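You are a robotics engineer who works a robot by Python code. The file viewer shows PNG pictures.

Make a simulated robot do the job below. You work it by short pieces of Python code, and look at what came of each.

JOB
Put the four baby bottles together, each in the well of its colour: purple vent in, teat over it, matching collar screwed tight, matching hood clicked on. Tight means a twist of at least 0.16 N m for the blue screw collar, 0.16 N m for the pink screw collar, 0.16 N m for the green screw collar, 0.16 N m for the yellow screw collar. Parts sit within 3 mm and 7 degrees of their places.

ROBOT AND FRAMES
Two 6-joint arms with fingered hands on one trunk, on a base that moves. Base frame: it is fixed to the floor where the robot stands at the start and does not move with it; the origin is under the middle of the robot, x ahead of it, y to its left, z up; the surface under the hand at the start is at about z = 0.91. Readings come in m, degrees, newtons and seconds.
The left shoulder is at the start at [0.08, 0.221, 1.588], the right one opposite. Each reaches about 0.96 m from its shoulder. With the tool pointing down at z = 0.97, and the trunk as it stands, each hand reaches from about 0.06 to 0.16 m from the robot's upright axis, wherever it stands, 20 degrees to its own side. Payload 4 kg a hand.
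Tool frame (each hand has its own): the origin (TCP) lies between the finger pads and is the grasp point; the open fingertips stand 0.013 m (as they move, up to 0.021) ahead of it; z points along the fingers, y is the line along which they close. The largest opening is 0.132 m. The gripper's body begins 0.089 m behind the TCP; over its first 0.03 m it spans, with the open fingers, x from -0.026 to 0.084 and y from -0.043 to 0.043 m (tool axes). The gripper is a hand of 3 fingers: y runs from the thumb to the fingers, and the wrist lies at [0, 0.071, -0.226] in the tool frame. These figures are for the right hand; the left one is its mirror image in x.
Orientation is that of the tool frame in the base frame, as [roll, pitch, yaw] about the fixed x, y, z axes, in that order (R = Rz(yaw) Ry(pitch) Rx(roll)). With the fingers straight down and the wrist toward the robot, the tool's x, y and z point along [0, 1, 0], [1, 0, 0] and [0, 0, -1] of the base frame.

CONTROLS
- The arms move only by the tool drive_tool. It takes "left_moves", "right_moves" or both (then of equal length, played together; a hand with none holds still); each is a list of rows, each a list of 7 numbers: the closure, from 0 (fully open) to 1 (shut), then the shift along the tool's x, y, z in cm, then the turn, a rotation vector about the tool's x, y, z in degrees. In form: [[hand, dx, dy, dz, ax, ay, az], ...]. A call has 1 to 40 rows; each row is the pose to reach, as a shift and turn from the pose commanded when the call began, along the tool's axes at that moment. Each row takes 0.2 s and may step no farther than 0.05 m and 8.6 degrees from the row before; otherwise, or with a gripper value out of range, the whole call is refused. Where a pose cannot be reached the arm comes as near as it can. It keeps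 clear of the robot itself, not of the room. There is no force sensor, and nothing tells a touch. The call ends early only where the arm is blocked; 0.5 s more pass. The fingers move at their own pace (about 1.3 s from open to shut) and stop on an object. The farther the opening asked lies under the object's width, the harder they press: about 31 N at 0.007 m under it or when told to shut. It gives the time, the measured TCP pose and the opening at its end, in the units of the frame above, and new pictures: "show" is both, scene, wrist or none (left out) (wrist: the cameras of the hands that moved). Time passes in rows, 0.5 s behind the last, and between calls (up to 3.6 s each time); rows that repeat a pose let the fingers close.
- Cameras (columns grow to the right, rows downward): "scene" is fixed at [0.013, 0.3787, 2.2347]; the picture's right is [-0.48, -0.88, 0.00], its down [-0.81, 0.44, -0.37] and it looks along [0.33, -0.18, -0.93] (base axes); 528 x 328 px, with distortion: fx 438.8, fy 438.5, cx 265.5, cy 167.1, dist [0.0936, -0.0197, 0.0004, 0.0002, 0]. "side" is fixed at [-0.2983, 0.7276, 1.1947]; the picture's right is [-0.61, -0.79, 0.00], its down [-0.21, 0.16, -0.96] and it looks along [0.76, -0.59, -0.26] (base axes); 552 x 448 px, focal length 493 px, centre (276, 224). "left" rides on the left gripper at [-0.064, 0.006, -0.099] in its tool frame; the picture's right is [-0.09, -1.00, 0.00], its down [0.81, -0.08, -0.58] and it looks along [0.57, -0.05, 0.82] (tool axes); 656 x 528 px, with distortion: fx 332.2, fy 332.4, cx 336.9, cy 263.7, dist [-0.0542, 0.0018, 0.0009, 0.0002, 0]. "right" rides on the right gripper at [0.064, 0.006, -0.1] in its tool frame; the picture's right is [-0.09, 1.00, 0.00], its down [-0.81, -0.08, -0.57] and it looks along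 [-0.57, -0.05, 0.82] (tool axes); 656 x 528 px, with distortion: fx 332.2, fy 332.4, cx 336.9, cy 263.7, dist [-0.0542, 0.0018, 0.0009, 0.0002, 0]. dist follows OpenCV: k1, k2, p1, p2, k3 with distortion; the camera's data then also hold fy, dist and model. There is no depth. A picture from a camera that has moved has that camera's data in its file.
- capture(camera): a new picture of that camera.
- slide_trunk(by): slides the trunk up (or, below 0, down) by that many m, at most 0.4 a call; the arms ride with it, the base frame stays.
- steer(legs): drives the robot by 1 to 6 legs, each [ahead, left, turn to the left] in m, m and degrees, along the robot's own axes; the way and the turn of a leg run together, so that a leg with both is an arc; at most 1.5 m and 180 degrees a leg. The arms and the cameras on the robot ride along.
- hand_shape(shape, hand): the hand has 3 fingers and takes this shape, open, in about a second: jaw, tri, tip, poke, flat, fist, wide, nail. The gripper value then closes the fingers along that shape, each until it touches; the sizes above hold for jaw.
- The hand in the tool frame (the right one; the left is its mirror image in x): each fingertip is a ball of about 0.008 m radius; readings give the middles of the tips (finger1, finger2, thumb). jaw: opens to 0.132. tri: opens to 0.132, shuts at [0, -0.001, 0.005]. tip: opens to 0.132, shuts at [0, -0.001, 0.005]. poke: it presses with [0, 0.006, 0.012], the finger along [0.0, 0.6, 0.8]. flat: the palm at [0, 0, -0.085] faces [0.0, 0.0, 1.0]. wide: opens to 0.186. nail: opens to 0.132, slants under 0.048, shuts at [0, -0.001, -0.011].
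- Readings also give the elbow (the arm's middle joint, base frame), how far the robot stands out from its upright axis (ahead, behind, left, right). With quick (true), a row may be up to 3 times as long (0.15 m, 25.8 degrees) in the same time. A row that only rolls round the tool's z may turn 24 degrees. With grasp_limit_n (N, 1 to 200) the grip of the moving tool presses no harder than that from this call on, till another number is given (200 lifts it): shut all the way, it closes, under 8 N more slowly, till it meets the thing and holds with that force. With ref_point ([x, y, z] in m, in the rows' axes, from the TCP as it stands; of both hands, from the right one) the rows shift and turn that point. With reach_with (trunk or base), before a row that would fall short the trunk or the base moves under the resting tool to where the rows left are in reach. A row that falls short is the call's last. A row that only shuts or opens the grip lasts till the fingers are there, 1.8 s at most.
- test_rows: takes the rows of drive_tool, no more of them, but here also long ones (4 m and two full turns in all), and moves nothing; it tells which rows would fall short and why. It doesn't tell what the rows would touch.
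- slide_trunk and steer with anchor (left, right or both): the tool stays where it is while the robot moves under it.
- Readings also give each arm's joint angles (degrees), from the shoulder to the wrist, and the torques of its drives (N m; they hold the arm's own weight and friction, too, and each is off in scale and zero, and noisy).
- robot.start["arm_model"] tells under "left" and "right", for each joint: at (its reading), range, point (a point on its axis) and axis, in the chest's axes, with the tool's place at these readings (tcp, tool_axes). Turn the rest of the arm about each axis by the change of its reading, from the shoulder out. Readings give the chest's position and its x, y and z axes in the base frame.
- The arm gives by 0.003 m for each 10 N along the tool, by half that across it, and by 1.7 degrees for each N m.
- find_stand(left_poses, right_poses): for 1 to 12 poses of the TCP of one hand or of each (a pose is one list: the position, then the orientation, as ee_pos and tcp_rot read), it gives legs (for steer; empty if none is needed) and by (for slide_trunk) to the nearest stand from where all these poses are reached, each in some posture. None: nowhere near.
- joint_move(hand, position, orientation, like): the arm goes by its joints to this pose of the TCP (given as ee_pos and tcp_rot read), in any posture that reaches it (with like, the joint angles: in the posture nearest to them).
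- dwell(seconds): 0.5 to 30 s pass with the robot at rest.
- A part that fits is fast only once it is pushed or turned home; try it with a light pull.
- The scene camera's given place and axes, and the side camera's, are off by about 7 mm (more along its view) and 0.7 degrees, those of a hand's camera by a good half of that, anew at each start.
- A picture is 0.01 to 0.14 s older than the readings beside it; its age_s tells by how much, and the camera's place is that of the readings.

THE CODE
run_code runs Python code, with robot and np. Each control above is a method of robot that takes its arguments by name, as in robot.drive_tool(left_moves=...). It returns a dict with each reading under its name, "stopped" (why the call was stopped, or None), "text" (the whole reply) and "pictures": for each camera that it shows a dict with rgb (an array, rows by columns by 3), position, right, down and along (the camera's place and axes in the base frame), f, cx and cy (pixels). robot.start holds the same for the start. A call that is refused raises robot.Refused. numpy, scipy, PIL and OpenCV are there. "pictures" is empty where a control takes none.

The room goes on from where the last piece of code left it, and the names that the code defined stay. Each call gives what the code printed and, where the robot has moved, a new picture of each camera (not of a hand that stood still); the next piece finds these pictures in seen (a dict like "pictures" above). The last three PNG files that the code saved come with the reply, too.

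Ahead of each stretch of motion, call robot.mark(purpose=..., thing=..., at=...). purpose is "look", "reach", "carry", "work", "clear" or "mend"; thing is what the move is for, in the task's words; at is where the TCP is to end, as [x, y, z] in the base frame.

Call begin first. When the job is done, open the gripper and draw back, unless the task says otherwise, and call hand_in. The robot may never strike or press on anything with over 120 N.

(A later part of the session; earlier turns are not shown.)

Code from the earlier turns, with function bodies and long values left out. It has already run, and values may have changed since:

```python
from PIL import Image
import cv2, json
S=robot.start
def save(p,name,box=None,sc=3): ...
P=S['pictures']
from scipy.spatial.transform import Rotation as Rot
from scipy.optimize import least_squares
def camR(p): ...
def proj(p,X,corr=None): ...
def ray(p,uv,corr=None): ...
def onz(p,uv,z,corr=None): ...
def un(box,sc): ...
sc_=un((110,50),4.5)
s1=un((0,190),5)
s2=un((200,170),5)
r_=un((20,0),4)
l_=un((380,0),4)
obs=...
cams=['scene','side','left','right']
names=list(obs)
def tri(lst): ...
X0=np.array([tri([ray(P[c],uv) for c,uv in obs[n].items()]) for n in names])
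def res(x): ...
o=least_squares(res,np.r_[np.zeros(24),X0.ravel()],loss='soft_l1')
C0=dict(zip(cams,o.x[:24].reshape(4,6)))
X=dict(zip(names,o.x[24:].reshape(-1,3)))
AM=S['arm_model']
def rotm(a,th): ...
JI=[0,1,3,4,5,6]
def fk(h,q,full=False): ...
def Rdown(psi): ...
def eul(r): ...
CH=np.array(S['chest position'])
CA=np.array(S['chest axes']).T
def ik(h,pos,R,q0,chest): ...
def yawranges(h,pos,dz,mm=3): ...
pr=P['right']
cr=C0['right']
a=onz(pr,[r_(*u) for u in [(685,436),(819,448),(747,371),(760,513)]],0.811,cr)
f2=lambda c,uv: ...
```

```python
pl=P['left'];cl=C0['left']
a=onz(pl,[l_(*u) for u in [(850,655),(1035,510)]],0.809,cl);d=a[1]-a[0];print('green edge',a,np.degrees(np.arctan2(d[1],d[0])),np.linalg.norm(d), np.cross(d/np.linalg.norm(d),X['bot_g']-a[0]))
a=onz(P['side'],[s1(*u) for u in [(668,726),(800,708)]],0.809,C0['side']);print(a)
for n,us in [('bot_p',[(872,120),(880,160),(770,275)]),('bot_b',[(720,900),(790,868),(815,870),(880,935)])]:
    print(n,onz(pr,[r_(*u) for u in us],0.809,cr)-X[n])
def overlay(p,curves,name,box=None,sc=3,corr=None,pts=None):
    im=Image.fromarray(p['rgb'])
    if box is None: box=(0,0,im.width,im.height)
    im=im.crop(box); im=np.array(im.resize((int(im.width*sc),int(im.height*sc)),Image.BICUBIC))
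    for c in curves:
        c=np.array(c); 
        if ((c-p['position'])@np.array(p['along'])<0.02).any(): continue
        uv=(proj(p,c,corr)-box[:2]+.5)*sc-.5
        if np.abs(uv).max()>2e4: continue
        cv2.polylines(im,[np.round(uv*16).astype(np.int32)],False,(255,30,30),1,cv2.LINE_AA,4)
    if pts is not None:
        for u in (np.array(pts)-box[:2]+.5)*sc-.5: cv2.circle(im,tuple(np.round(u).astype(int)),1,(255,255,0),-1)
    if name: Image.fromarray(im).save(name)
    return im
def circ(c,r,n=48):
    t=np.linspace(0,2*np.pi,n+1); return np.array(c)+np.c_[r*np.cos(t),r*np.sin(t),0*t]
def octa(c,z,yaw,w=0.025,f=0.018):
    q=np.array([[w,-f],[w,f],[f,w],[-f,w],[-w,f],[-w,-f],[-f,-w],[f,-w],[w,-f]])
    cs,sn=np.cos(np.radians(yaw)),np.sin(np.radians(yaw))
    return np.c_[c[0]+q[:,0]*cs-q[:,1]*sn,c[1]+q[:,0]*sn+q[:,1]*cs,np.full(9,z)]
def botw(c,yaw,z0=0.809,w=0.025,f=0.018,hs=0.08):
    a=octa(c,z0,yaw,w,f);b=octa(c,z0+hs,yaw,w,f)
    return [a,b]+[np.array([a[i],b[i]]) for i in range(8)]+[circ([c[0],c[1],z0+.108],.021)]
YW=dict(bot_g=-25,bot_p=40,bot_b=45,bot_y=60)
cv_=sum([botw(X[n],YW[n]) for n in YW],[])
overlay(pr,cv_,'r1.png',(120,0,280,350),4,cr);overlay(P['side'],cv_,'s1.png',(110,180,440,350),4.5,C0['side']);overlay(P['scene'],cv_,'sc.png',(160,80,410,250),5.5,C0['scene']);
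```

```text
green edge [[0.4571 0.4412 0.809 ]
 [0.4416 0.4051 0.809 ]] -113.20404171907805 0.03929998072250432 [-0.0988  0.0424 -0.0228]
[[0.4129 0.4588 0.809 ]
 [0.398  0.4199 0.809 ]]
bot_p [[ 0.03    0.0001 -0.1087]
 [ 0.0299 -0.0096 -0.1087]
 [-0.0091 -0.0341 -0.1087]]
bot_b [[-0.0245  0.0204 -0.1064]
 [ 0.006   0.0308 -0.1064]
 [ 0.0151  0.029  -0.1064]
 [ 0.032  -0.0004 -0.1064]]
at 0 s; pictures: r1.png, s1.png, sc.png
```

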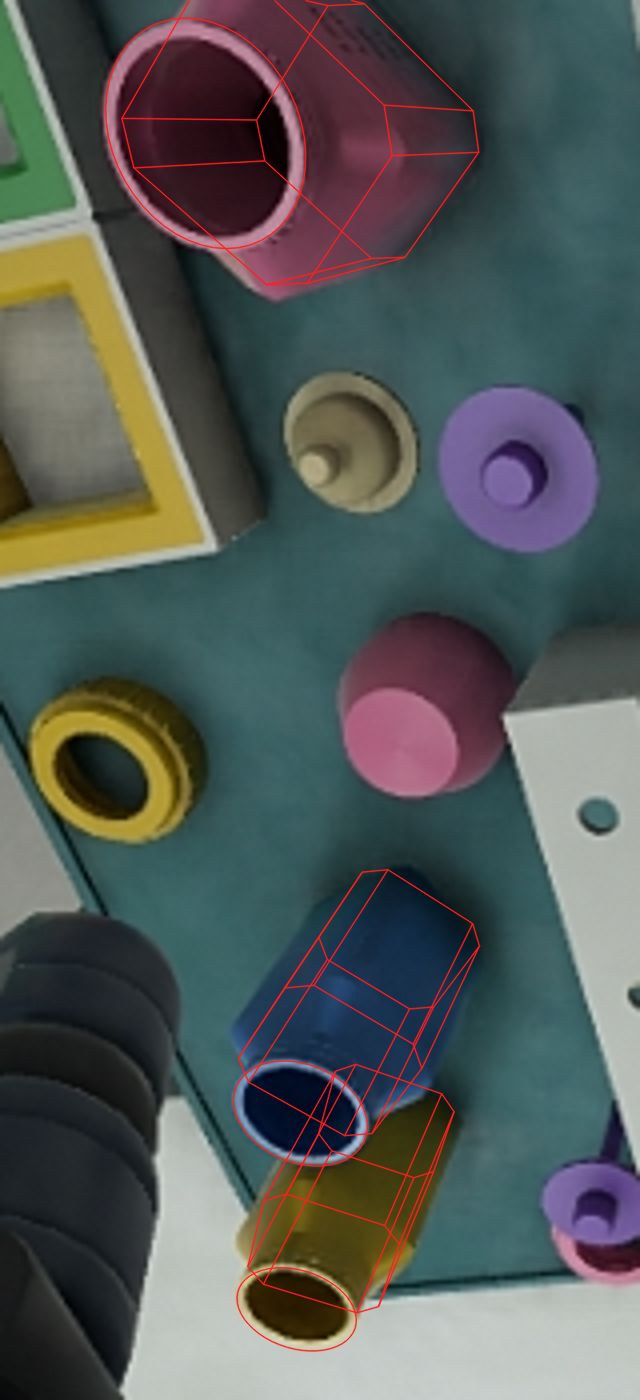

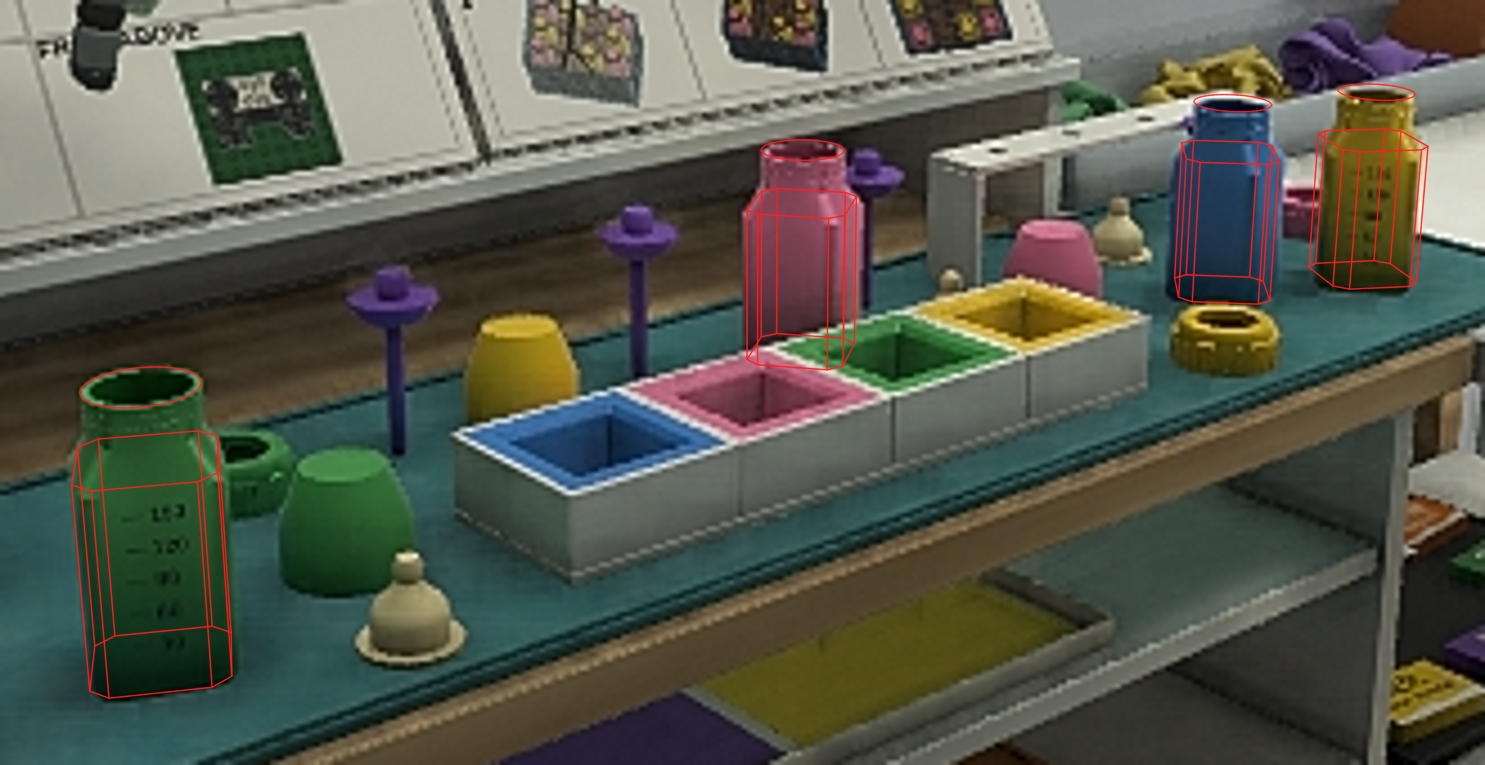

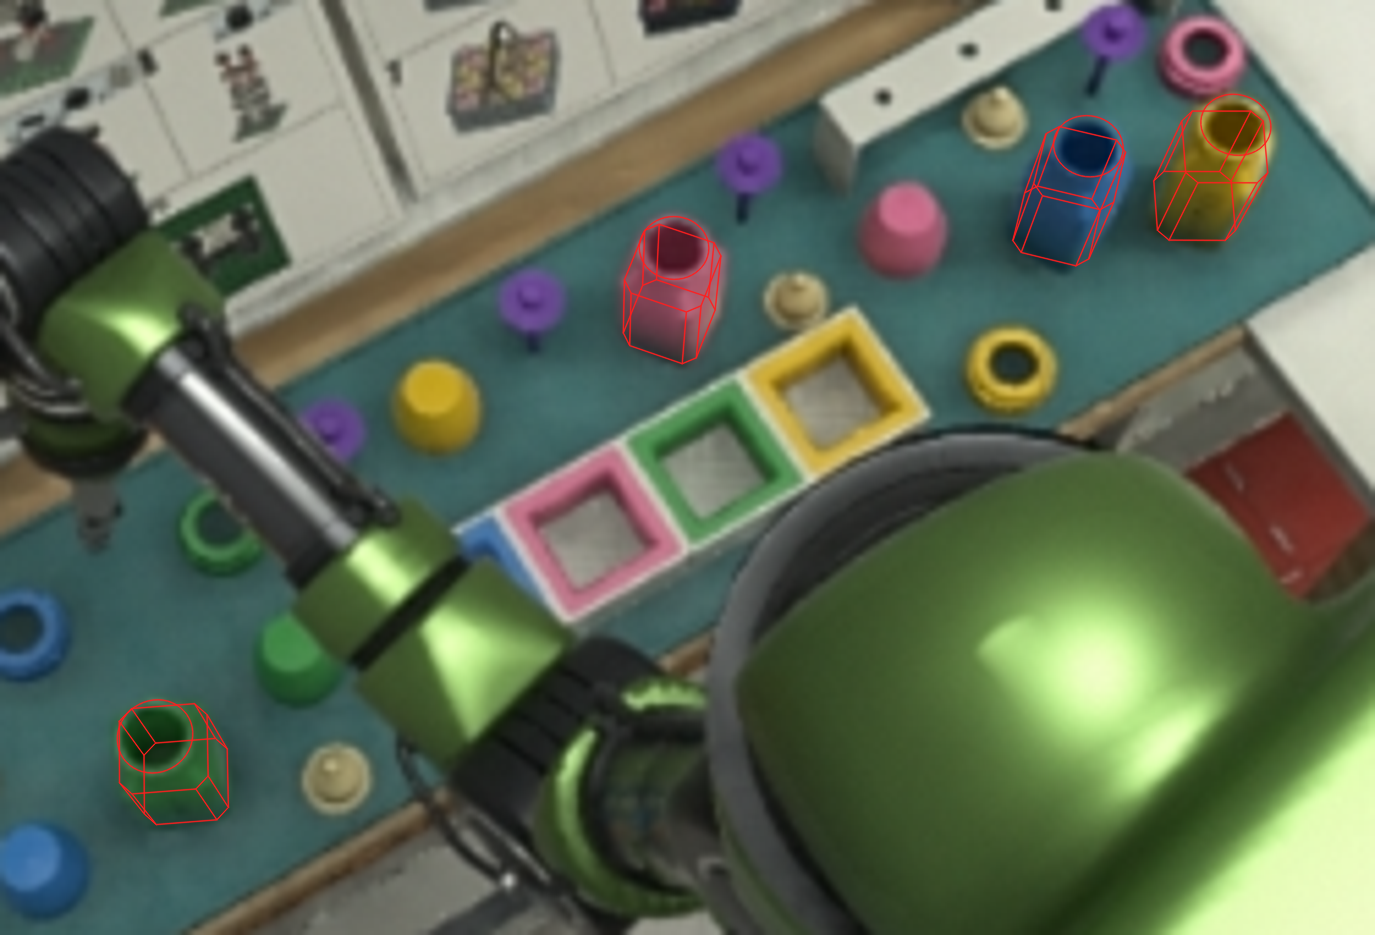

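```python
LOG=[]; ST=dict(S)
cmd={h:[np.array(S[h+'_ee_pos']),eul(S[h+'_tcp_rot']),0.0] for h in ('left','right')}
def psi_of(R): return np.degrees(np.arctan2(R[1,1],R[0,1]))
def keep(r,tag=''):
    for k,v in r.items():
        if k!='pictures': ST[k]=v
    for c,p in (r.get('pictures') or {}).items():
        p=dict(p); p['cam']=c; p['tag']=tag; p['id']=len(LOG)
        for h in ('left','right'): p[h+'_pose']=(np.array(ST[h+'_ee_pos']),eul(ST[h+'_tcp_rot'])); p[h+'_tips']=ST[h+'_fingertips']
        LOG.append(p)
    return r
keep(S,'start')
def snap(c,tag=''):
    keep(robot.capture(camera=c),tag); return LOG[-1]
def torows(h,poses):
    p0,R0,_=cmd[h]
    return [[float(np.clip(g,0,1))]+[float(v) for v in 100*R0.T@(p-p0)]+[float(v) for v in np.degrees(Rot.from_matrix(R0.T@R).as_rotvec())] for p,R,g in poses]
def report(h):
    p=np.array(ST[h+'_ee_pos']);R=eul(ST[h+'_tcp_rot'])
    print(h,'pos',p,'psi %.2f'%psi_of(R),'err mm',np.round(1000*(p-cmd[h][0]),1),'deg',np.round(np.degrees(Rot.from_matrix(R@cmd[h][1].T).as_rotvec()),2),'gap',ST[h+'_finger_gap'],'q',ST[h+'_joint angles'],'tq',ST[h+'_joint torques'])
def play(left=None,right=None,tag='',**kw):
    d={h:list(v) for h,v in (('left',left),('right',right)) if v}
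    n=max(len(v) for v in d.values())
    for h in d: d[h]+=[d[h][-1]]*(n-len(d[h]))
    for i in range(0,n,40):
        r=keep(robot.drive_tool(**{h+'_moves':torows(h,v[i:i+40]) for h,v in d.items()},**kw),tag)
        for h,v in d.items(): cmd[h]=list(v[i:i+40][-1])
        if r['stopped']: print('STOPPED',r['stopped']); print(r['text']); break
    for h in d: report(h)
    return r
def test(left=None,right=None):
    return robot.test_rows(**{h+'_moves':torows(h,v) for h,v in (('left',left),('right',right)) if v})['text']
def resample(dense,vmax=0.035,wmax=7.5,acc=0.012,vend=None):
    # dense: list of (p,R,g,speed factor); returns rows with eased speed
    n=len(dense); ds=np.zeros(n)
    for i in range(1,n):
        ds[i]=max(np.linalg.norm(dense[i][0]-dense[i-1][0]),vmax/wmax*np.degrees(np.linalg.norm(Rot.from_matrix(dense[i][1]@dense[i-1][1].T).as_rotvec())),1e-7)
    v=np.array([min(vmax,d[3]) if len(d)>3 else vmax for d in dense]); v[0]=min(v[0],0.004); v[-1]=min(v[-1],vend or 0.003)
    for i in range(1,n): v[i]=min(v[i],np.sqrt(v[i-1]**2+2*acc*ds[i]))
    for i in range(n-2,-1,-1): v[i]=min(v[i],np.sqrt(v[i+1]**2+2*acc*ds[i+1]))
    t=np.r_[0,np.cumsum(ds[1:]/(0.5*(v[1:]+v[:-1])))]; N=max(1,int(np.ceil(t[-1]))); out=[]
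    for k in range(1,N+1):
        u=np.interp(k*t[-1]/N,t,np.arange(n)); i=min(int(u),n-2); f=u-i; a,b=dense[i],dense[i+1]
        R=Rot.from_rotvec(f*Rot.from_matrix(b[1]@a[1].T).as_rotvec()).as_matrix()@a[1]
        out.append((a[0]+f*(b[0]-a[0]),R,a[2]+f*(b[2]-a[2])))
    return out
def G(gap): return float(np.clip((0.132-gap)/0.132,0,1))
def jpath(h,pos,psi,g,q1guess,chest):
    q0=np.array(ST[h+'_joint angles']); q1,e,m=ik(h,pos,Rdown(psi),q1guess,chest); print(h,q1,e,m)
    D=[]
    pa,Ra=fk(h,q0); pb,Rb=fk(h,q1); ea=cmd[h][0]-(chest+CA@pa); ra=Rot.from_matrix(cmd[h][1]@(CA@Ra).T).as_rotvec()
    for s in np.linspace(0,1,200):
        q=q0+s*(q1-q0); q[5]+=12*np.sin(np.pi*s); p,R=fk(h,q)
        D.append((chest+CA@p+(1-s)*ea,Rot.from_rotvec((1-s)*ra).as_matrix()@CA@R,cmd[h][2]+s*(g-cmd[h][2])))
    return resample(D)
DZ=-0.08
Lp=jpath('left',[0.428,0.431,0.975-DZ],-113,G(0.085),[10,30,0,60,-40,-90,-120],CH)
Rp=jpath('right',[0.4826,-0.2275,0.975-DZ],118,G(0.085),[0,30,0,60,40,-90,120],CH)
for pp in (Lp,Rp):
    print(len(pp))
    for p,R,g in pp[::2]: print(p,R[:,2],round(psi_of(R)),'fing',p+R@[0,.07,.013],'thumb',p+R@[0,-.07,.013])
print(test(Lp,Rp) if len(Lp)==len(Rp) else (test(left=Lp),test(right=Rp)))
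```

```text
left [  24.2572   -3.4598    0.      111.2852  -26.5324  -77.6012 -138.5756] 2.234255777591139e-06 33.42439930788535
right [ -8.5182  -0.1645   0.     107.7347 -37.3148 -91.5319 244.0478] 8.051592069010818e-06 -72.04780432235657
19
[0.5768 0.4014 1.0566] [ 0.4668  0.1502 -0.8715] -5 fing [0.6448 0.3983 1.0776] thumb [0.521  0.4084 1.013 ]
[0.587  0.3997 1.0594] [ 0.5444  0.0803 -0.835 ] -17 fing [0.6516 0.3834 1.0844] thumb [0.5365 0.4181 1.0127]
[0.5931 0.3972 1.064 ] [ 0.6016 -0.0075 -0.7988] -34 fing [0.6502 0.3643 1.091 ] thumb [0.5517 0.4299 1.0162]
[0.5902 0.3952 1.0674] [ 0.6107 -0.0842 -0.7874] -50 fing [0.6368 0.3474 1.0921] thumb [0.5595 0.4408 1.0221]
[0.5776 0.395  1.0677] [ 0.5733 -0.139  -0.8075] -65 fing [0.6118 0.3353 1.0862] thumb [0.5583 0.4511 1.0283]
[0.5553 0.3977 1.0648] [ 0.4927 -0.1624 -0.8549] -78 fing [0.576  0.3302 1.0743] thumb [0.5475 0.461  1.033 ]
[0.5242 0.4039 1.0598] [ 0.3741 -0.1505 -0.9151] -89 fing [0.5307 0.333  1.0599] thumb [0.5275 0.4709 1.0359]
[0.4862 0.4134 1.0553] [ 0.2264 -0.106  -0.9683] -99 fing [0.4783 0.343  1.0478] thumb [0.5    0.4809 1.0377]
[0.4461 0.425  1.0541] [ 0.07   -0.0375 -0.9968] -109 fing [0.4246 0.3582 1.0421] thumb [0.4694 0.4909 1.0402]
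[0.428 0.431 1.055] [ 0. -0. -1.] -113 fing [0.4007 0.3666 1.042 ] thumb [0.4554 0.4954 1.042 ]
37
[ 0.6839 -0.058   1.1436] [ 0.0122 -0.0259 -0.9996] -1 fing [ 0.754  -0.0601  1.1315] thumb [ 0.614  -0.0566  1.1297]
[ 0.6973 -0.081   1.1295] [ 0.0765 -0.1542 -0.9851] -9 fing [ 0.767  -0.0941  1.1238] thumb [ 0.6295 -0.072   1.1096]
[ 0.7092 -0.1104  1.1162] [ 0.131  -0.3122 -0.9409] -19 fing [ 0.7753 -0.1365  1.1203] thumb [ 0.6466 -0.0923  1.0877]
[ 0.7146 -0.1382  1.1074] [ 0.1501 -0.4552 -0.8776] -29 fing [ 0.7732 -0.1758  1.1221] thumb [ 0.6598 -0.1125  1.0698]
[ 0.713  -0.1637  1.1015] [ 0.1332 -0.5763 -0.8063] -40 fing [ 0.7606 -0.2103  1.1265] thumb [ 0.6688 -0.1321  1.0554]
[ 0.7047 -0.1859  1.0971] [ 0.0835 -0.6701 -0.7376] -54 fing [ 0.7382 -0.2387  1.1312] thumb [ 0.6734 -0.1506  1.0439]
[ 0.6904 -0.2043  1.0932] [ 0.0076 -0.7325 -0.6807] -70 fing [ 0.7076 -0.2599  1.1342] thumb [ 0.6734 -0.1677  1.0345]
[ 0.6712 -0.2185  1.0887] [-0.0858 -0.7617 -0.6422] -89 fing [ 0.6709 -0.2735  1.1338] thumb [ 0.6693 -0.1832  1.0269]
[ 0.6485 -0.2284  1.0832] [-0.186  -0.7574 -0.6259] -111 fing [ 0.6306 -0.2794  1.1295] thumb [ 0.6615 -0.197   1.0206]
[ 0.6237 -0.2342  1.0765] [-0.2821 -0.7214 -0.6325] -132 fing [ 0.5895 -0.278   1.1211] thumb [ 0.6505 -0.2092  1.0155]
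[ 0.5983 -0.2364  1.0689] [-0.3636 -0.6572 -0.6602] -150 fing [ 0.5501 -0.27    1.1091] thumb [ 0.6371 -0.2199  1.0115]
[ 0.5738 -0.2356  1.0609] [-0.4215 -0.5703 -0.705 ] -166 fing [ 0.5148 -0.2566  1.0948] thumb [ 0.6218 -0.2294  1.0088]
[ 0.5512 -0.2328  1.0533] [-0.4487 -0.4679 -0.7614] -179 fing [ 0.4852 -0.2396  1.0793] thumb [ 0.6054 -0.2381  1.0076]
[ 0.5314 -0.2289  1.0469] [-0.4405 -0.3579 -0.8233] 168 fing [ 0.4628 -0.2207  1.0643] thumb [ 0.5885 -0.2463  1.0082]
[ 0.5149 -0.2251  1.0427] [-0.3951 -0.2492 -0.8842] 157 fing [ 0.4481 -0.2021  1.0513] thumb [ 0.5714 -0.2547  1.011 ]
[ 0.5019 -0.2226  1.0414] [-0.3135 -0.1505 -0.9376] 146 fing [ 0.4411 -0.1856  1.0419] thumb [ 0.5545 -0.2636  1.0164]
[ 0.4921 -0.2224  1.0439] [-0.1994 -0.0699 -0.9774] 134 fing [ 0.441  -0.1733  1.0375] thumb [ 0.538  -0.2734  1.0248]
[ 0.4851 -0.2252  1.0505] [-0.0654 -0.0157 -0.9977] 123 fing [ 0.4462 -0.1667  1.0391] thumb [ 0.5224 -0.2841  1.036 ]
[ 0.4826 -0.2275  1.055 ] [ 0.  0. -1.] 118 fing [ 0.4497 -0.1657  1.042 ] thumb [ 0.5155 -0.2893  1.042 ]
('every row is in reach\nleft fingertips at the last pose, as now bent (base frame): [[0.387, 0.366, 1.051], [0.409, 0.357, 1.051], [0.456, 0.499, 1.052]]', 'right hand would fall short: row 26, 27, 28, 29, 30, 31, 32, 33, 34, 35, 36, 37 (row 26: joint 6 at its end (1 is at the shoulder); short by 0.009 m and 6.0 degrees; another posture of the arm reaches the last pose; with reach_with the robot looks for a place from which the rows are in reach)\nright fingertips at the last pose, as now bent (base frame): [[0.433, -0.169, 1.051], [0.455, -0.158, 1.051], [0.514, -0.295, 1.052]]')
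at 0 s; pictures: scene, side
```

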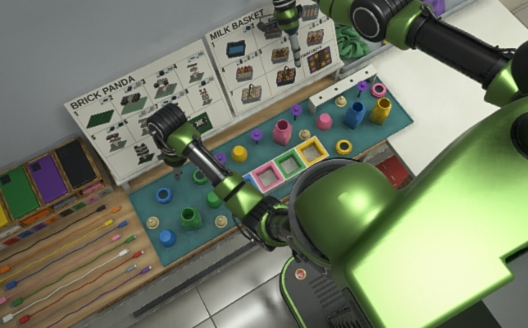

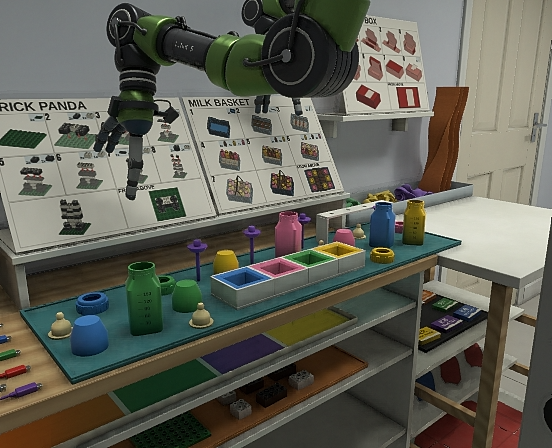

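```python
def jpath(h,pos,psi,g,q1guess,chest,bump=0):
    q0=np.array(ST[h+'_joint angles']); q1,e,m=ik(h,pos,Rdown(psi),q1guess,chest); print(h,q1,e,m)
    D=[]
    pa,Ra=fk(h,q0); ra=Rot.from_matrix(cmd[h][1]@(CA@Ra).T).as_rotvec()
    for s in np.linspace(0,1,200):
        q=q0+s*(q1-q0); q[5]+=bump*np.sin(np.pi*s); p,R=fk(h,q)
        D.append((cmd[h][0]+s*(np.array(pos)-cmd[h][0]),Rot.from_rotvec((1-s)*ra).as_matrix()@CA@R,cmd[h][2]+s*(g-cmd[h][2])))
    return resample(D)
def chk(h,poses,chest=None,q=None,verbose=True):
    chest=np.array(ST['chest position']) if chest is None else chest
    q=np.array(ST[h+'_joint angles'] if q is None else q); out=[]
    for p,R,g in poses:
        q,e,m=ik(h,p,R,q,chest); out.append(m if e<1e-3 else -99)
    if verbose: print(h,'margins',np.round(out).astype(int),'q end',np.round(q))
    return min(out),q
Lp=jpath('left',[0.428,0.431,0.975-DZ],-113,G(0.085),[10,30,0,60,-40,-90,-120],CH,8)
Rp=jpath('right',[0.4826,-0.2275,0.975-DZ],118,G(0.085),[0,30,0,60,-40,-90,-120],CH,8)
for h,pp in (('left',Lp),('right',Rp)):
    print(len(pp)); chk(h,pp)
    for p,R,g in pp[::3]: print(p,R[:,2],round(psi_of(R)),'fing',p+R@[0,.07,.013],'thumb',p+R@[0,-.07,.013])
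print(test(left=Lp),test(right=Rp))
```

```text
left [  24.2572   -3.4598    0.      111.2852  -26.5324  -77.6012 -138.5756] 2.234255777591139e-06 33.42439930788535
right [  -8.5182   -0.1638    0.      107.7335  -37.3149  -91.5321 -115.9533] 5.670787509345905e-08 23.467926840465665
19
left margins [ 2  4  7 11 14 18 21 25 27 30 32 33 34 35 36 36 36 35 33] q end [  24.   -3.    0.  111.  -27.  -78. -139.]
[0.5721 0.4022 1.0563] [ 0.4643  0.1491 -0.8731] -5 fing [0.6401 0.3991 1.077 ] thumb [0.5161 0.4091 1.0128]
[0.5504 0.4065 1.0561] [ 0.5558  0.0266 -0.8309] -24 fing [0.6124 0.382  1.0811] thumb [0.5029 0.4318 1.0095]
[0.5245 0.4117 1.0559] [ 0.5685 -0.0982 -0.8168] -49 fing [0.5724 0.3643 1.0789] thumb [0.4915 0.4565 1.0115]
[0.4981 0.417  1.0556] [ 0.4862 -0.17   -0.8572] -70 fing [0.5269 0.3533 1.0694] thumb [0.482  0.4762 1.0196]
[0.4711 0.4224 1.0554] [ 0.3281 -0.1651 -0.9301] -88 fing [0.4783 0.3516 1.0565] thumb [0.4725 0.4889 1.0301]
[0.4439 0.4278 1.0551] [ 0.1241 -0.081  -0.989 ] -104 fing [0.4289 0.3589 1.0458] thumb [0.462  0.4947 1.0388]
[0.428 0.431 1.055] [ 0. -0. -1.] -113 fing [0.4006 0.3666 1.042 ] thumb [0.4554 0.4954 1.042 ]
21
right margins [   1  -99  -99 -636 -631 -627 -623 -620 -617 -614 -611 -609 -607 -605 -603 -601 -600 -598 -597 -596 -596] q end [  -9.  720.    0.  108.  323.  -92. -476.]
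[ 0.6782 -0.0561  1.1454] [ 0.0196  0.0121 -0.9997] 1 fing [ 0.7485 -0.0543  1.1338] thumb [ 0.6085 -0.0576  1.131 ]
[ 0.6533 -0.078   1.1339] [ 0.1838  0.1346 -0.9737] 15 fing [ 0.7219 -0.059   1.1361] thumb [ 0.5895 -0.0934  1.1064]
[ 0.6233 -0.1042  1.1201] [ 0.2966  0.2621 -0.9183] 34 fing [ 0.6808 -0.0652  1.1356] thumb [ 0.5736 -0.1364  1.0806]
[ 0.5925 -0.1313  1.1058] [ 0.3138  0.345  -0.8846] 57 fing [ 0.6306 -0.0749  1.1266] thumb [ 0.5625 -0.1787  1.0619]
[ 0.5602 -0.1595  1.0909] [ 0.2543  0.3508 -0.9013] 80 fing [ 0.5749 -0.0917  1.107 ] thumb [ 0.5522 -0.2181  1.0513]
[ 0.5265 -0.189   1.0753] [ 0.1501  0.2548 -0.9553] 99 fing [ 0.518  -0.1185  1.0792] thumb [ 0.5389 -0.253   1.0466]
[ 0.4925 -0.2188  1.0596] [ 0.0334  0.0671 -0.9972] 114 fing [ 0.4646 -0.154   1.05  ] thumb [ 0.5214 -0.2818  1.0433]
every row is in reach
left fingertips at the last pose, as now bent (base frame): [[0.387, 0.366, 1.051], [0.409, 0.357, 1.051], [0.456, 0.499, 1.052]] right hand would fall short: row 2, 3, 4, 5, 6, 7, 8, 9, 10, 11, 12, 13, 14, 15, 16, 17, 18, 19, 20, 21 (row 2: joint 3 at its end (1 is at the shoulder); short by 0.011 m and 5.0 degrees; another posture of the arm reaches the last pose; with reach_with the robot looks for a place from which the rows are in reach)
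right fingertips at the last pose, as now bent (base frame): [[0.433, -0.169, 1.051], [0.455, -0.158, 1.051], [0.514, -0.295, 1.052]]
at 0 s; pictures: scene, side
```

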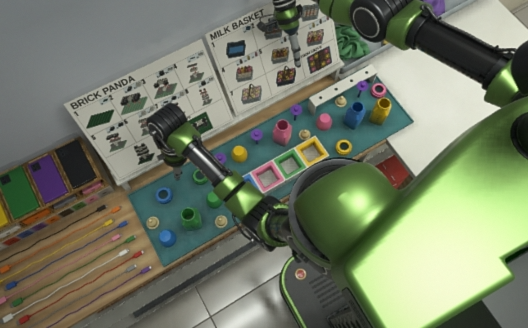

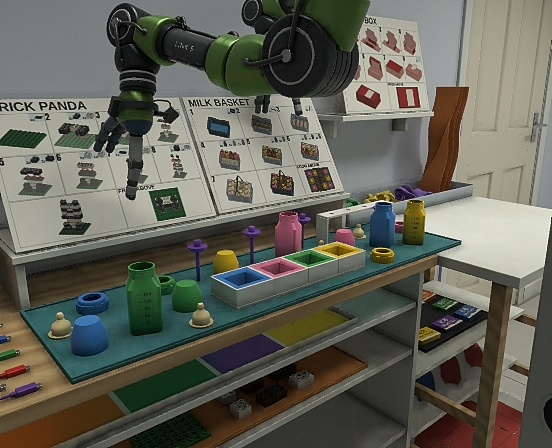

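```python
def jpath2(h,pos,psi,g,q1guess,chest):
    q0=np.array(ST[h+'_joint angles']); q1,e,m=ik(h,pos,Rdown(psi),q1guess,chest)
    D=[]; pa,Ra=fk(h,q0); ea=cmd[h][0]-(chest+CA@pa); ra=Rot.from_matrix(cmd[h][1]@(CA@Ra).T).as_rotvec()
    for s in np.linspace(0,1,300):
        s2=1-(1-s)**2.2; q=q0+s*(q1-q0); q[[1,3]]=(q0+s2*(q1-q0))[[1,3]]; p,R=fk(h,q)
        D.append((chest+CA@p+(1-s)*ea,Rot.from_rotvec((1-s)*ra).as_matrix()@CA@R,cmd[h][2]+s*(g-cmd[h][2])))
    return resample(D)
Rp=jpath2('right',[0.4826,-0.2275,0.975-DZ],118,G(0.085),[0,30,0,60,-40,-90,-120],CH)
print(len(Rp));chk('right',Rp)
for p,R,g in Rp[::2]: print(p,R[:,2],round(psi_of(R)),'fing',p+R@[0,.07,.013],'thumb',p+R@[0,-.07,.013])
print(test(right=Rp))
```

```text
21
right margins [-99 -99 -99   6   6   7   8   9  10  11  13  14  15  16  18  19  20  21  22  23  23] q end [  -9.   -0.    0.  108.  -37.  -92. -116.]
[ 0.6846 -0.0534  1.138 ] [ 0.0201  0.0116 -0.9997] 1 fing [ 0.7548 -0.0517  1.1264] thumb [ 0.6149 -0.0549  1.1235]
[ 0.696  -0.0543  1.095 ] [ 0.1333  0.0871 -0.9872] 9 fing [ 0.7661 -0.0425  1.0923] thumb [ 0.6293 -0.0638  1.0719]
[ 0.6902 -0.0605  1.0561] [ 0.2477  0.1811 -0.9518] 20 fing [ 0.7562 -0.0353  1.0644] thumb [ 0.6306 -0.081   1.023 ]
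[ 0.6664 -0.0714  1.0353] [ 0.3179  0.2632 -0.9108] 33 fing [ 0.724  -0.033   1.0522] thumb [ 0.6172 -0.103   0.9947]
[ 0.6316 -0.0864  1.0286] [ 0.3426  0.3244 -0.8817] 49 fing [ 0.6769 -0.0358  1.0501] thumb [ 0.5952 -0.1285  0.9842]
[ 0.5927 -0.105   1.0307] [ 0.3264  0.3546 -0.8762] 65 fing [ 0.6233 -0.0443  1.0518] thumb [ 0.5706 -0.1565  0.9867]
[ 0.5558 -0.1273  1.0363] [ 0.2783  0.3449 -0.8964] 80 fing [ 0.5706 -0.0596  1.0524] thumb [ 0.5481 -0.1861  0.9968]
[ 0.5248 -0.1534  1.0421] [ 0.2079  0.2902 -0.9341] 93 fing [ 0.5242 -0.0827  1.05  ] thumb [ 0.5308 -0.2166  1.0099]
[ 0.5017 -0.1829  1.0472] [ 0.1239  0.1918 -0.9736] 104 fing [ 0.4865 -0.1134  1.0456] thumb [ 0.52   -0.2475  1.0234]
[ 0.487  -0.2136  1.0522] [ 0.0379  0.064  -0.9972] 114 fing [ 0.4593 -0.1487  1.0423] thumb [ 0.5158 -0.2767  1.0363]
[ 0.4826 -0.2275  1.055 ] [ 0. -0. -1.] 118 fing [ 0.4497 -0.1657  1.042 ] thumb [ 0.5155 -0.2893  1.042 ]
every row is in reach
right fingertips at the last pose, as now bent (base frame): [[0.433, -0.169, 1.051], [0.455, -0.158, 1.051], [0.514, -0.295, 1.052]]
at 0 s; pictures: scene, side
```

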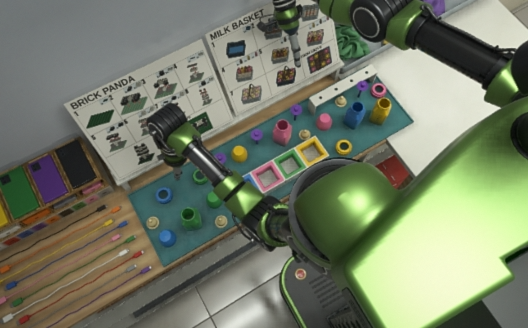

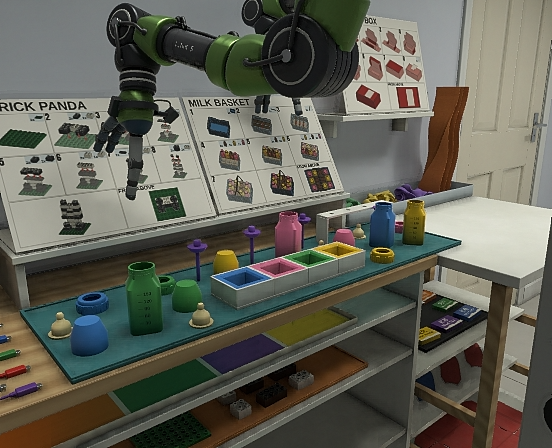

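```python
from scipy.optimize import minimize
def board_clear(pt):
    xb=0.652-0.025*(pt[...,1]-0.15)+ (pt[...,2]-0.907)*0.535
    return (xb-pt[...,0])*0.88
h='right'; q0=np.array(ST[h+'_joint angles']); q1,_,_=ik(h,[0.4826,-0.2275,0.975-DZ],Rdown(118),[0,30,0,60,-40,-90,-120],CH)
pa,Ra=fk(h,q0); ea=cmd[h][0]-(CH+CA@pa); ra=Rot.from_matrix(cmd[h][1]@(CA@Ra).T).as_rotvec()
HP=np.array([[.02,.082,.013],[-.02,.082,.013],[0,-.084,.013],[.084,0,-.09],[0,.09,-.04]])
def bez(x,s):
    a=q0+(q1-q0)/3;b=q0+2*(q1-q0)/3;a=a.copy();b=b.copy();a[JI]+=x[:6];b[JI]+=x[6:]
    return (1-s)**3*q0+3*s*(1-s)**2*a+3*s*s*(1-s)*b+s**3*q1
def pose(x,s):
    p,R=fk(h,bez(x,s)); return CH+CA@p+(1-s)*ea,Rot.from_rotvec((1-s)*ra).as_matrix()@CA@R
def cost(x):
    c=1e-5*x@x
    for s in np.linspace(0.03,1,22):
        p,R=pose(x,s); q=bez(x,s); pts=p+HP@R.T
        c+=3e3*np.sum(np.maximum(0,min(0.06,0.022+0.25*s)-board_clear(pts))**2)+3e3*np.sum(np.maximum(0,0.99-pts[:,2])**2)+0.05*max(0,-114.7+20*min(s,.3)-q[5])**2+0.05*max(0,6+40*s-q[3])**2
    return c
o=minimize(cost,np.zeros(12),method='L-BFGS-B'); print(o.x,o.fun)
Rp=resample([(*pose(o.x,s),s*G(0.085)) for s in np.linspace(0,1,300)])
print(len(Rp), 'start clear',board_clear(cmd[h][0]+HP@cmd[h][1].T).min())
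for p,R,g in Rp: pts=p+HP@R.T; print(p,round(psi_of(R)),R[:,2],round(board_clear(pts).min(),3),round(pts[:,2].min(),3))
print([round(board_clear(p+(HP*[-1,1,1])@R.T).min(),3) for p,R,g in Lp])
print(test(right=Rp))
```

```text
[-75.5724  -6.9383 -21.7453  26.7696  -1.644   -1.894   -2.2971  15.556    6.967    1.7394   1.7208  -0.2981] 0.07548431553781168
34 start clear 0.01302854707680079
[ 0.6772 -0.0449  1.1438] 1 [-0.0044  0.0049 -1.    ] 0.015 1.13
[ 0.6686 -0.0258  1.1376] 3 [-0.0105  0.0193 -0.9998] 0.019 1.123
[0.6546 0.0019 1.1284] 7 [-0.0208  0.0407 -0.999 ] 0.025 1.113
[0.6381 0.031  1.1185] 11 [-0.0331  0.0636 -0.9974] 0.033 1.103
[0.6202 0.0592 1.1087] 15 [-0.0469  0.0866 -0.9951] 0.043 1.092
[0.601  0.0865 1.099 ] 19 [-0.062   0.1098 -0.992 ] 0.055 1.082
[0.5805 0.1129 1.0893] 24 [-0.0786  0.1334 -0.9879] 0.069 1.072
[0.5587 0.1383 1.0796] 28 [-0.0965  0.1578 -0.9828] 0.084 1.062
[0.5359 0.1628 1.07  ] 33 [-0.1158  0.1835 -0.9762] 0.102 1.053
[0.5122 0.1864 1.0604] 39 [-0.1366  0.2113 -0.9678] 0.121 1.045
[0.4877 0.2092 1.0508] 44 [-0.159   0.2432 -0.9569] 0.142 1.033
[0.4647 0.2302 1.0418] 51 [-0.1816  0.2804 -0.9426] 0.164 1.021
[0.4486 0.2458 1.0353] 57 [-0.1992  0.3192 -0.9265] 0.183 1.009
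[0.4417 0.2554 1.0316] 63 [-0.2091  0.3592 -0.9095] 0.196 1.0
[0.4455 0.2581 1.0311] 69 [-0.2083  0.3997 -0.8927] 0.202 0.993
[0.461  0.2517 1.0341] 75 [-0.1935  0.4382 -0.8778] 0.2 0.99
[0.4867 0.2343 1.0403] 82 [-0.163   0.4696 -0.8677] 0.19 0.991
[0.5121 0.2114 1.0469] 87 [-0.1279  0.486  -0.8646] 0.169 0.995
[0.5347 0.1857 1.0531] 92 [-0.0921  0.4918 -0.8658] 0.147 1.0
[0.5546 0.1577 1.0588] 95 [-0.0566  0.4896 -0.8701] 0.128 1.006
[0.5716 0.1278 1.064 ] 99 [-0.0218  0.4805 -0.8767] 0.113 1.012
[0.5855 0.0962 1.0686] 101 [ 0.0113  0.465  -0.8852] 0.101 1.019
[0.596  0.0633 1.0726] 104 [ 0.0421  0.4434 -0.8953] 0.092 1.025
[0.603  0.0294 1.0757] 105 [ 0.0697  0.416  -0.9067] 0.087 1.031
[ 0.6061 -0.0052  1.078 ] 107 [ 0.0929  0.3829 -0.9191] 0.085 1.037
[ 0.6051 -0.0399  1.0792] 108 [ 0.1106  0.3443 -0.9323] 0.087 1.042
[ 0.5997 -0.0743  1.0794] 109 [ 0.1215  0.3008 -0.9459] 0.093 1.046
[ 0.5897 -0.1076  1.0782] 110 [ 0.1241  0.253  -0.9595] 0.103 1.049
[ 0.5749 -0.139   1.0757] 111 [ 0.1172  0.2017 -0.9724] 0.116 1.051
[ 0.5556 -0.1676  1.0718] 113 [ 0.1     0.1483 -0.9839] 0.132 1.051
[ 0.5321 -0.1927  1.0667] 114 [ 0.0722  0.0941 -0.9929] 0.151 1.049
[ 0.5075 -0.2124  1.0609] 116 [ 0.038   0.0448 -0.9983] 0.169 1.046
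[ 0.4903 -0.2232  1.0568] 117 [ 0.012   0.0135 -0.9998] 0.182 1.043
[ 0.4826 -0.2275  1.055 ] 118 [ 0. -0. -1.] 0.188 1.042
[np.float64(0.077), np.float64(0.085), np.float64(0.093), np.float64(0.103), np.float64(0.114), np.float64(0.124), np.float64(0.135), np.float64(0.147), np.float64(0.158), np.float64(0.17), np.float64(0.182), np.float64(0.194), np.float64(0.206), np.float64(0.211), np.float64(0.215), np.float64(0.218), np.float64(0.221), np.float64(0.223), np.float64(0.224)]
every row is in reach
right fingertips at the last pose, as now bent (base frame): [[0.433, -0.169, 1.051], [0.455, -0.158, 1.051], [0.514, -0.295, 1.052]]
at 0 s; pictures: scene, side
```

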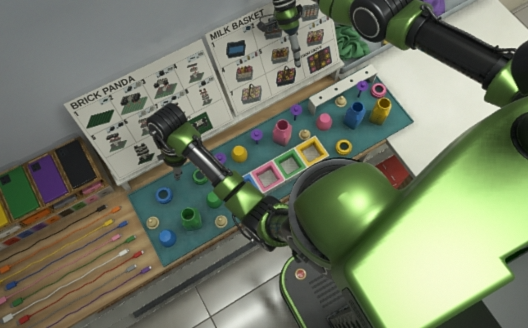

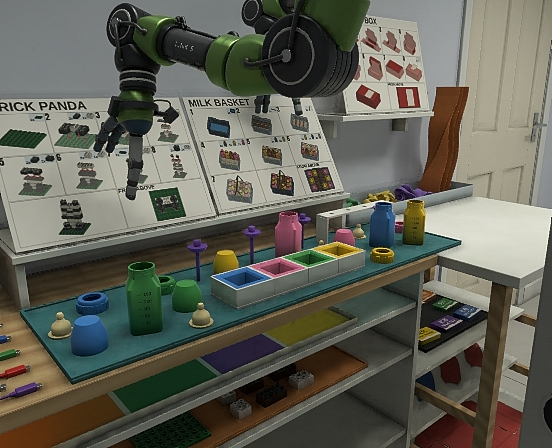

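```python
def cost(x):
    c=1e-5*x@x+1e-2*(x[0]**2+x[6]**2); pp=cmd[h][0]
    for s in np.linspace(0.03,1,22):
        p,R=pose(x,s); q=bez(x,s); pts=p+HP@R.T
        c+=20*np.sum((p-pp)**2); pp=p
        c+=3e3*np.sum(np.maximum(0,min(0.06,0.014+0.15*s)-board_clear(pts))**2)+3e3*np.sum(np.maximum(0,0.97-pts[:,2])**2)+0.05*max(0,-114.7+20*min(s,.3)-q[5])**2+0.05*max(0,6+40*s-q[3])**2
    return c
o=minimize(cost,np.zeros(12),method='L-BFGS-B'); print(o.x,o.fun)
Rp=resample([(*pose(o.x,s),s*G(0.085)) for s in np.linspace(0,1,300)])
print(len(Rp))
for p,R,g in Rp: pts=p+HP@R.T; print(p,round(psi_of(R)),R[:,2],round(board_clear(pts).min(),3),round(pts[:,2].min(),3))
print(test(right=Rp))
```

```text
[ -0.0654 -14.4942 -25.9936  80.6307  -1.5416 -30.0521   0.1392   2.8688  21.2587   3.7212  -1.296  -22.5748] 0.43167624365953333
28
[ 0.6762 -0.0482  1.1403] 1 [-0.0137  0.0307 -0.9994] 0.014 1.126
[ 0.6658 -0.0363  1.1272] 2 [-0.0382  0.1011 -0.9941] 0.015 1.109
[ 0.6508 -0.0186  1.1094] 5 [-0.0711  0.2075 -0.9756] 0.018 1.088
[ 0.6356 -0.0004  1.0931] 7 [-0.0995  0.3198 -0.9422] 0.022 1.069
[0.6218 0.0164 1.0796] 10 [-0.1198  0.4273 -0.8961] 0.027 1.055
[0.6098 0.0315 1.0687] 13 [-0.1319  0.5271 -0.8395] 0.033 1.046
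[0.5996 0.0442 1.0603] 15 [-0.137   0.616  -0.7758] 0.039 1.041
[0.5912 0.054  1.054 ] 18 [-0.1374  0.6911 -0.7095] 0.046 1.036
[0.5845 0.0606 1.0496] 20 [-0.1366  0.7508 -0.6462] 0.053 1.025
[0.5791 0.0639 1.0465] 23 [-0.1374  0.7945 -0.5915] 0.062 1.014
[0.5748 0.064  1.0444] 26 [-0.1419  0.8232 -0.5497] 0.071 1.004
[0.5715 0.0612 1.0428] 30 [-0.15    0.8385 -0.5238] 0.081 0.995
[0.569  0.0558 1.0415] 36 [-0.1603  0.8423 -0.5146] 0.091 0.987
[0.5674 0.048  1.0404] 42 [-0.1705  0.8359 -0.5217] 0.102 0.98
[0.5666 0.0379 1.0396] 51 [-0.1782  0.8202 -0.5437] 0.112 0.974
[0.5665 0.0255 1.0392] 61 [-0.1808  0.7955 -0.5784] 0.121 0.971
[0.5672 0.0108 1.0392] 71 [-0.1767  0.7619 -0.6232] 0.127 0.97
[ 0.5681 -0.0061  1.0401] 81 [-0.1645  0.719  -0.6753] 0.118 0.971
[ 0.5691 -0.0255  1.042 ] 91 [-0.1438  0.6665 -0.7315] 0.112 0.976
[ 0.5695 -0.0473  1.045 ] 98 [-0.1151  0.6037 -0.7889] 0.107 0.983
[ 0.5685 -0.0716  1.0492] 104 [-0.08    0.5301 -0.8442] 0.107 0.993
[ 0.565  -0.0984  1.0543] 108 [-0.0413  0.4451 -0.8945] 0.11 1.006
[ 0.5576 -0.1278  1.0598] 111 [-0.0037  0.3485 -0.9373] 0.119 1.02
[ 0.5445 -0.1588  1.0642] 113 [ 0.0249  0.243  -0.9697] 0.134 1.033
[ 0.5259 -0.1875  1.0652] 115 [ 0.0346  0.1425 -0.9892] 0.153 1.043
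[ 0.5047 -0.2102  1.0619] 116 [ 0.0245  0.0616 -0.9978] 0.171 1.045
[ 0.4895 -0.2227  1.0574] 118 [ 0.0087  0.0172 -0.9998] 0.183 1.044
[ 0.4826 -0.2275  1.055 ] 118 [ 0. -0. -1.] 0.188 1.042
every row is in reach
right fingertips at the last pose, as now bent (base frame): [[0.433, -0.169, 1.051], [0.455, -0.158, 1.051], [0.514, -0.295, 1.052]]
at 0 s; pictures: scene, side
```

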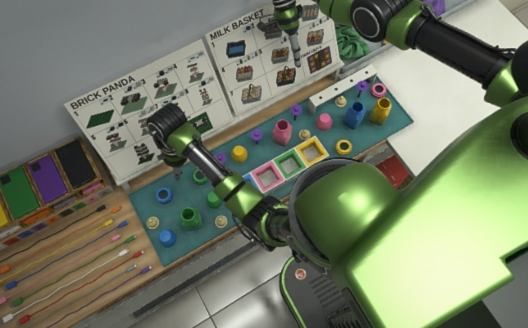

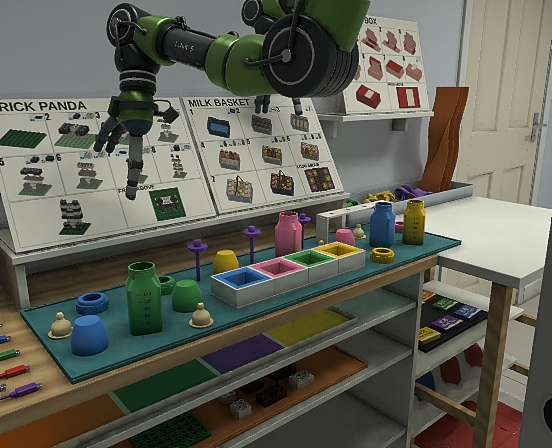

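```python
def gs(s): return min(1,s/0.12)*G(0.085)
def HPg(g): 
    w=0.066*g; return np.array([[.02,.082-w,.013],[-.02,.082-w,.013],[0,-.084+w,.013],[.084,0,-.09],[0,.085-w/2,-.04]])
def cost(x):
    c=3e-5*x@x+1e-2*(x[0]**2+x[6]**2); pp=cmd[h][0]
    for s in np.linspace(0.03,1,22):
        p,R=pose(x,s); q=bez(x,s); pts=p+HPg(gs(s))@R.T
        c+=20*np.sum((p-pp)**2)+0.1*(1+R[2,2]); pp=p
        c+=3e3*np.sum(np.maximum(0,min(0.06,0.018+0.10*s)-board_clear(pts))**2)+3e3*np.sum(np.maximum(0,0.97-pts[:,2])**2)+0.05*max(0,-114.7+12*min(s,.3)-q[5])**2+0.05*max(0,6+30*s-q[3])**2
    return c
o=minimize(cost,np.zeros(12),method='L-BFGS-B'); print(o.x,o.fun)
Rp=resample([(*pose(o.x,s),gs(s)) for s in np.linspace(0,1,300)])
print(len(Rp))
for p,R,g in Rp: pts=p+HPg(g)@R.T; print(p,round(psi_of(R)),R[:,2],round(g,2),round(board_clear(pts).min(),3),round(pts[:,2].min(),3))
print(test(right=Rp))
```

```text
[ -0.4241  -5.6932 -28.3925   7.4151  -3.7887 -27.3091  -0.1093   8.2522   0.6075 -19.766   -9.3674 -19.5494] 0.37538934696163484
20
[ 0.6764 -0.0531  1.1381] 2 [-0.0104  0.015  -0.9998] 0.03 0.015 1.124
[ 0.6659 -0.0519  1.1196] 5 [-0.0301  0.0527 -0.9982] 0.1 0.018 1.104
[ 0.6502 -0.0508  1.0931] 11 [-0.0599  0.1092 -0.9922] 0.21 0.024 1.075
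[ 0.6346 -0.0507  1.0682] 18 [-0.0903  0.165  -0.9822] 0.33 0.032 1.05
[ 0.6209 -0.0521  1.047 ] 24 [-0.1184  0.214  -0.9696] 0.36 0.036 1.028
[ 0.6094 -0.055   1.0295] 31 [-0.1438  0.2545 -0.9563] 0.36 0.04 1.012
[ 0.6005 -0.0596  1.0154] 37 [-0.1659  0.285  -0.9441] 0.36 0.044 0.999
[ 0.594  -0.066   1.0048] 44 [-0.184   0.3045 -0.9346] 0.36 0.048 0.987
[ 0.5899 -0.0744  0.9976] 51 [-0.197   0.3126 -0.9292] 0.36 0.053 0.978
[ 0.5878 -0.0848  0.9938] 58 [-0.2036  0.3091 -0.929 ] 0.36 0.058 0.972
[ 0.5871 -0.0971  0.9934] 66 [-0.2026  0.2943 -0.934 ] 0.36 0.065 0.97
[ 0.5869 -0.1114  0.9965] 73 [-0.1928  0.2692 -0.9436] 0.36 0.072 0.972
[ 0.5859 -0.1276  1.0029] 80 [-0.1736  0.235  -0.9564] 0.36 0.082 0.978
[ 0.5826 -0.1454  1.0122] 88 [-0.1453  0.1934 -0.9703] 0.36 0.096 0.988
[ 0.575  -0.1645  1.0239] 94 [-0.1096  0.1464 -0.9831] 0.36 0.113 1.002
[ 0.5608 -0.1845  1.0365] 101 [-0.07    0.097  -0.9928] 0.36 0.131 1.017
[ 0.5374 -0.204   1.0478] 108 [-0.0325  0.0498 -0.9982] 0.36 0.153 1.031
[ 0.5101 -0.2183  1.0537] 113 [-0.0094  0.0177 -0.9998] 0.36 0.176 1.04
[ 0.491  -0.2251  1.055 ] 117 [-0.0017  0.0042 -1.    ] 0.36 0.191 1.042
[ 0.4826 -0.2275  1.055 ] 118 [ 0.  0. -1.] 0.36 0.197 1.042
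every row is in reach
right fingertips at the last pose, as now bent (base frame): [[0.433, -0.169, 1.051], [0.455, -0.158, 1.051], [0.514, -0.295, 1.052]]
at 0 s; pictures: scene, side
```

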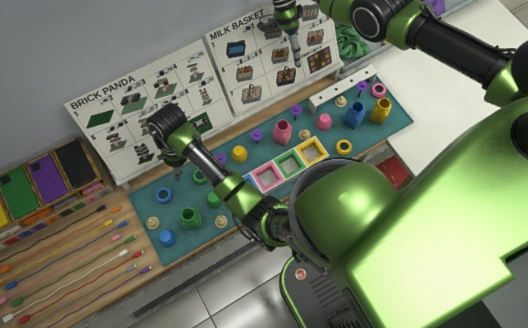

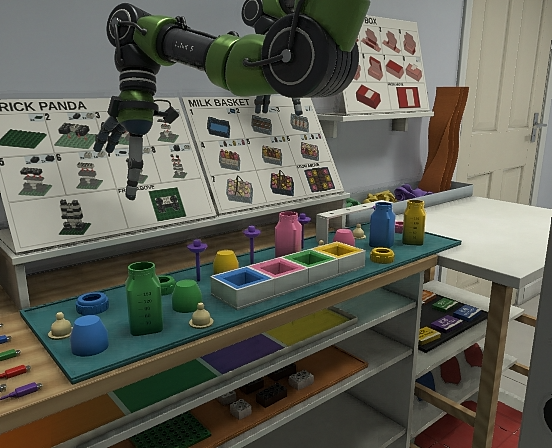

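```python
Rp=[(p,R,G(0.085)) for p,R,g in Rp]
robot.mark(purpose='reach',thing='blue baby bottle (right hand) and green baby bottle (left hand)',at=[0.483,-0.228,0.975])
r=play(Lp,Rp,tag='hi',show='both')
if not r['stopped']:
    print(ST['chest position'])
    r=keep(robot.slide_trunk(by=DZ)); print(r['text'])
    for h in cmd: cmd[h][0]=cmd[h][0]+[0,0,DZ]; report(h)
    for c in ('left','right','scene','side'): snap(c,'pre1')
```

```text
left pos [0.4252 0.4303 1.0561] psi -113.00 err mm [-2.8 -0.7  1.1] deg [-0.03 -0.31  0.  ] gap 0.0856 q [24.5, -4.2, 0.0, 112.6, -26.3, -77.6, -138.9] tq [-0.84, 6.18, 0.22, 9.13, -0.5, 0.31, -0.18]
right pos [ 0.481  -0.2288  1.0562] psi 118.10 err mm [-1.6 -1.3  1.2] deg [0.04 0.14 0.1 ] gap 0.0849 q [-8.3, -0.9, 0.0, 109.2, -37.1, -92.0, -116.7] tq [-0.79, 8.38, 1.73, 7.34, -0.33, 0.3, 0.11]
[0.0018, -0.0002, 1.588]
time: 6.9
left_ee_pos: [0.427, 0.4291, 0.9763]
left_tcp_rot: [-179.9, -0.3, -23.0]
left_finger_gap: 0.0856
left_shape: jaw
left_fingertips: [[-0.0128, 0.0505, 0.0052], [0.0126, 0.0499, 0.0049], [0.0004, -0.051, 0.0049]]
left_joint angles: [24.4, -4.2, 0.0, 112.8, -26.3, -77.9, -138.9]
left_joint torques: [-0.08, 6.64, 0.28, 8.38, -0.41, 0.44, -0.15]
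left_elbow: [0.0889, 0.223, 1.1288]
right_ee_pos: [0.4791, -0.2306, 0.9777]
right_tcp_rot: [179.9, 0.0, -151.9]
right_finger_gap: 0.0849
right_shape: jaw
right_fingertips: [[0.0122, 0.0501, 0.0042], [-0.0123, 0.0505, 0.0051], [0.0001, -0.053, 0.0041]]
right_joint angles: [-8.2, -1.0, 0.0, 109.5, -37.1, -92.0, -116.8]
right_joint torques: [-0.69, 9.04, 2.93, 6.39, -0.41, 0.5, 0.1]
right_elbow: [0.1107, -0.2183, 1.1302]
trunk travel left (down, up): [-0.76, 0.08]
robot x, y, heading: [0.001, 0.0013, -0.2]
stands out: [0.525, 0.29, 0.504, 0.303]
chest position: [0.0025, 0.0004, 1.5064]
chest axes: [[1.0, 0.0, -0.0019], [0.0, 1.0, -0.0004], [0.0019, 0.0004, 1.0]]
left pos [0.427  0.4291 0.9763] psi -113.00 err mm [-1.  -1.9  1.3] deg [-0.03 -0.31  0.  ] gap 0.0856 q [24.4, -4.2, 0.0, 112.8, -26.3, -77.9, -138.9] tq [-0.08, 6.64, 0.28, 8.38, -0.41, 0.44, -0.15]
right pos [ 0.4791 -0.2306  0.9777] psi 118.10 err mm [-3.5 -3.1  2.7] deg [0.09 0.05 0.1 ] gap 0.0849 q [-8.2, -1.0, 0.0, 109.5, -37.1, -92.0, -116.8] tq [-0.69, 9.04, 2.93, 6.39, -0.41, 0.5, 0.1]
at 7 s; pictures: scene, right, left, side
```

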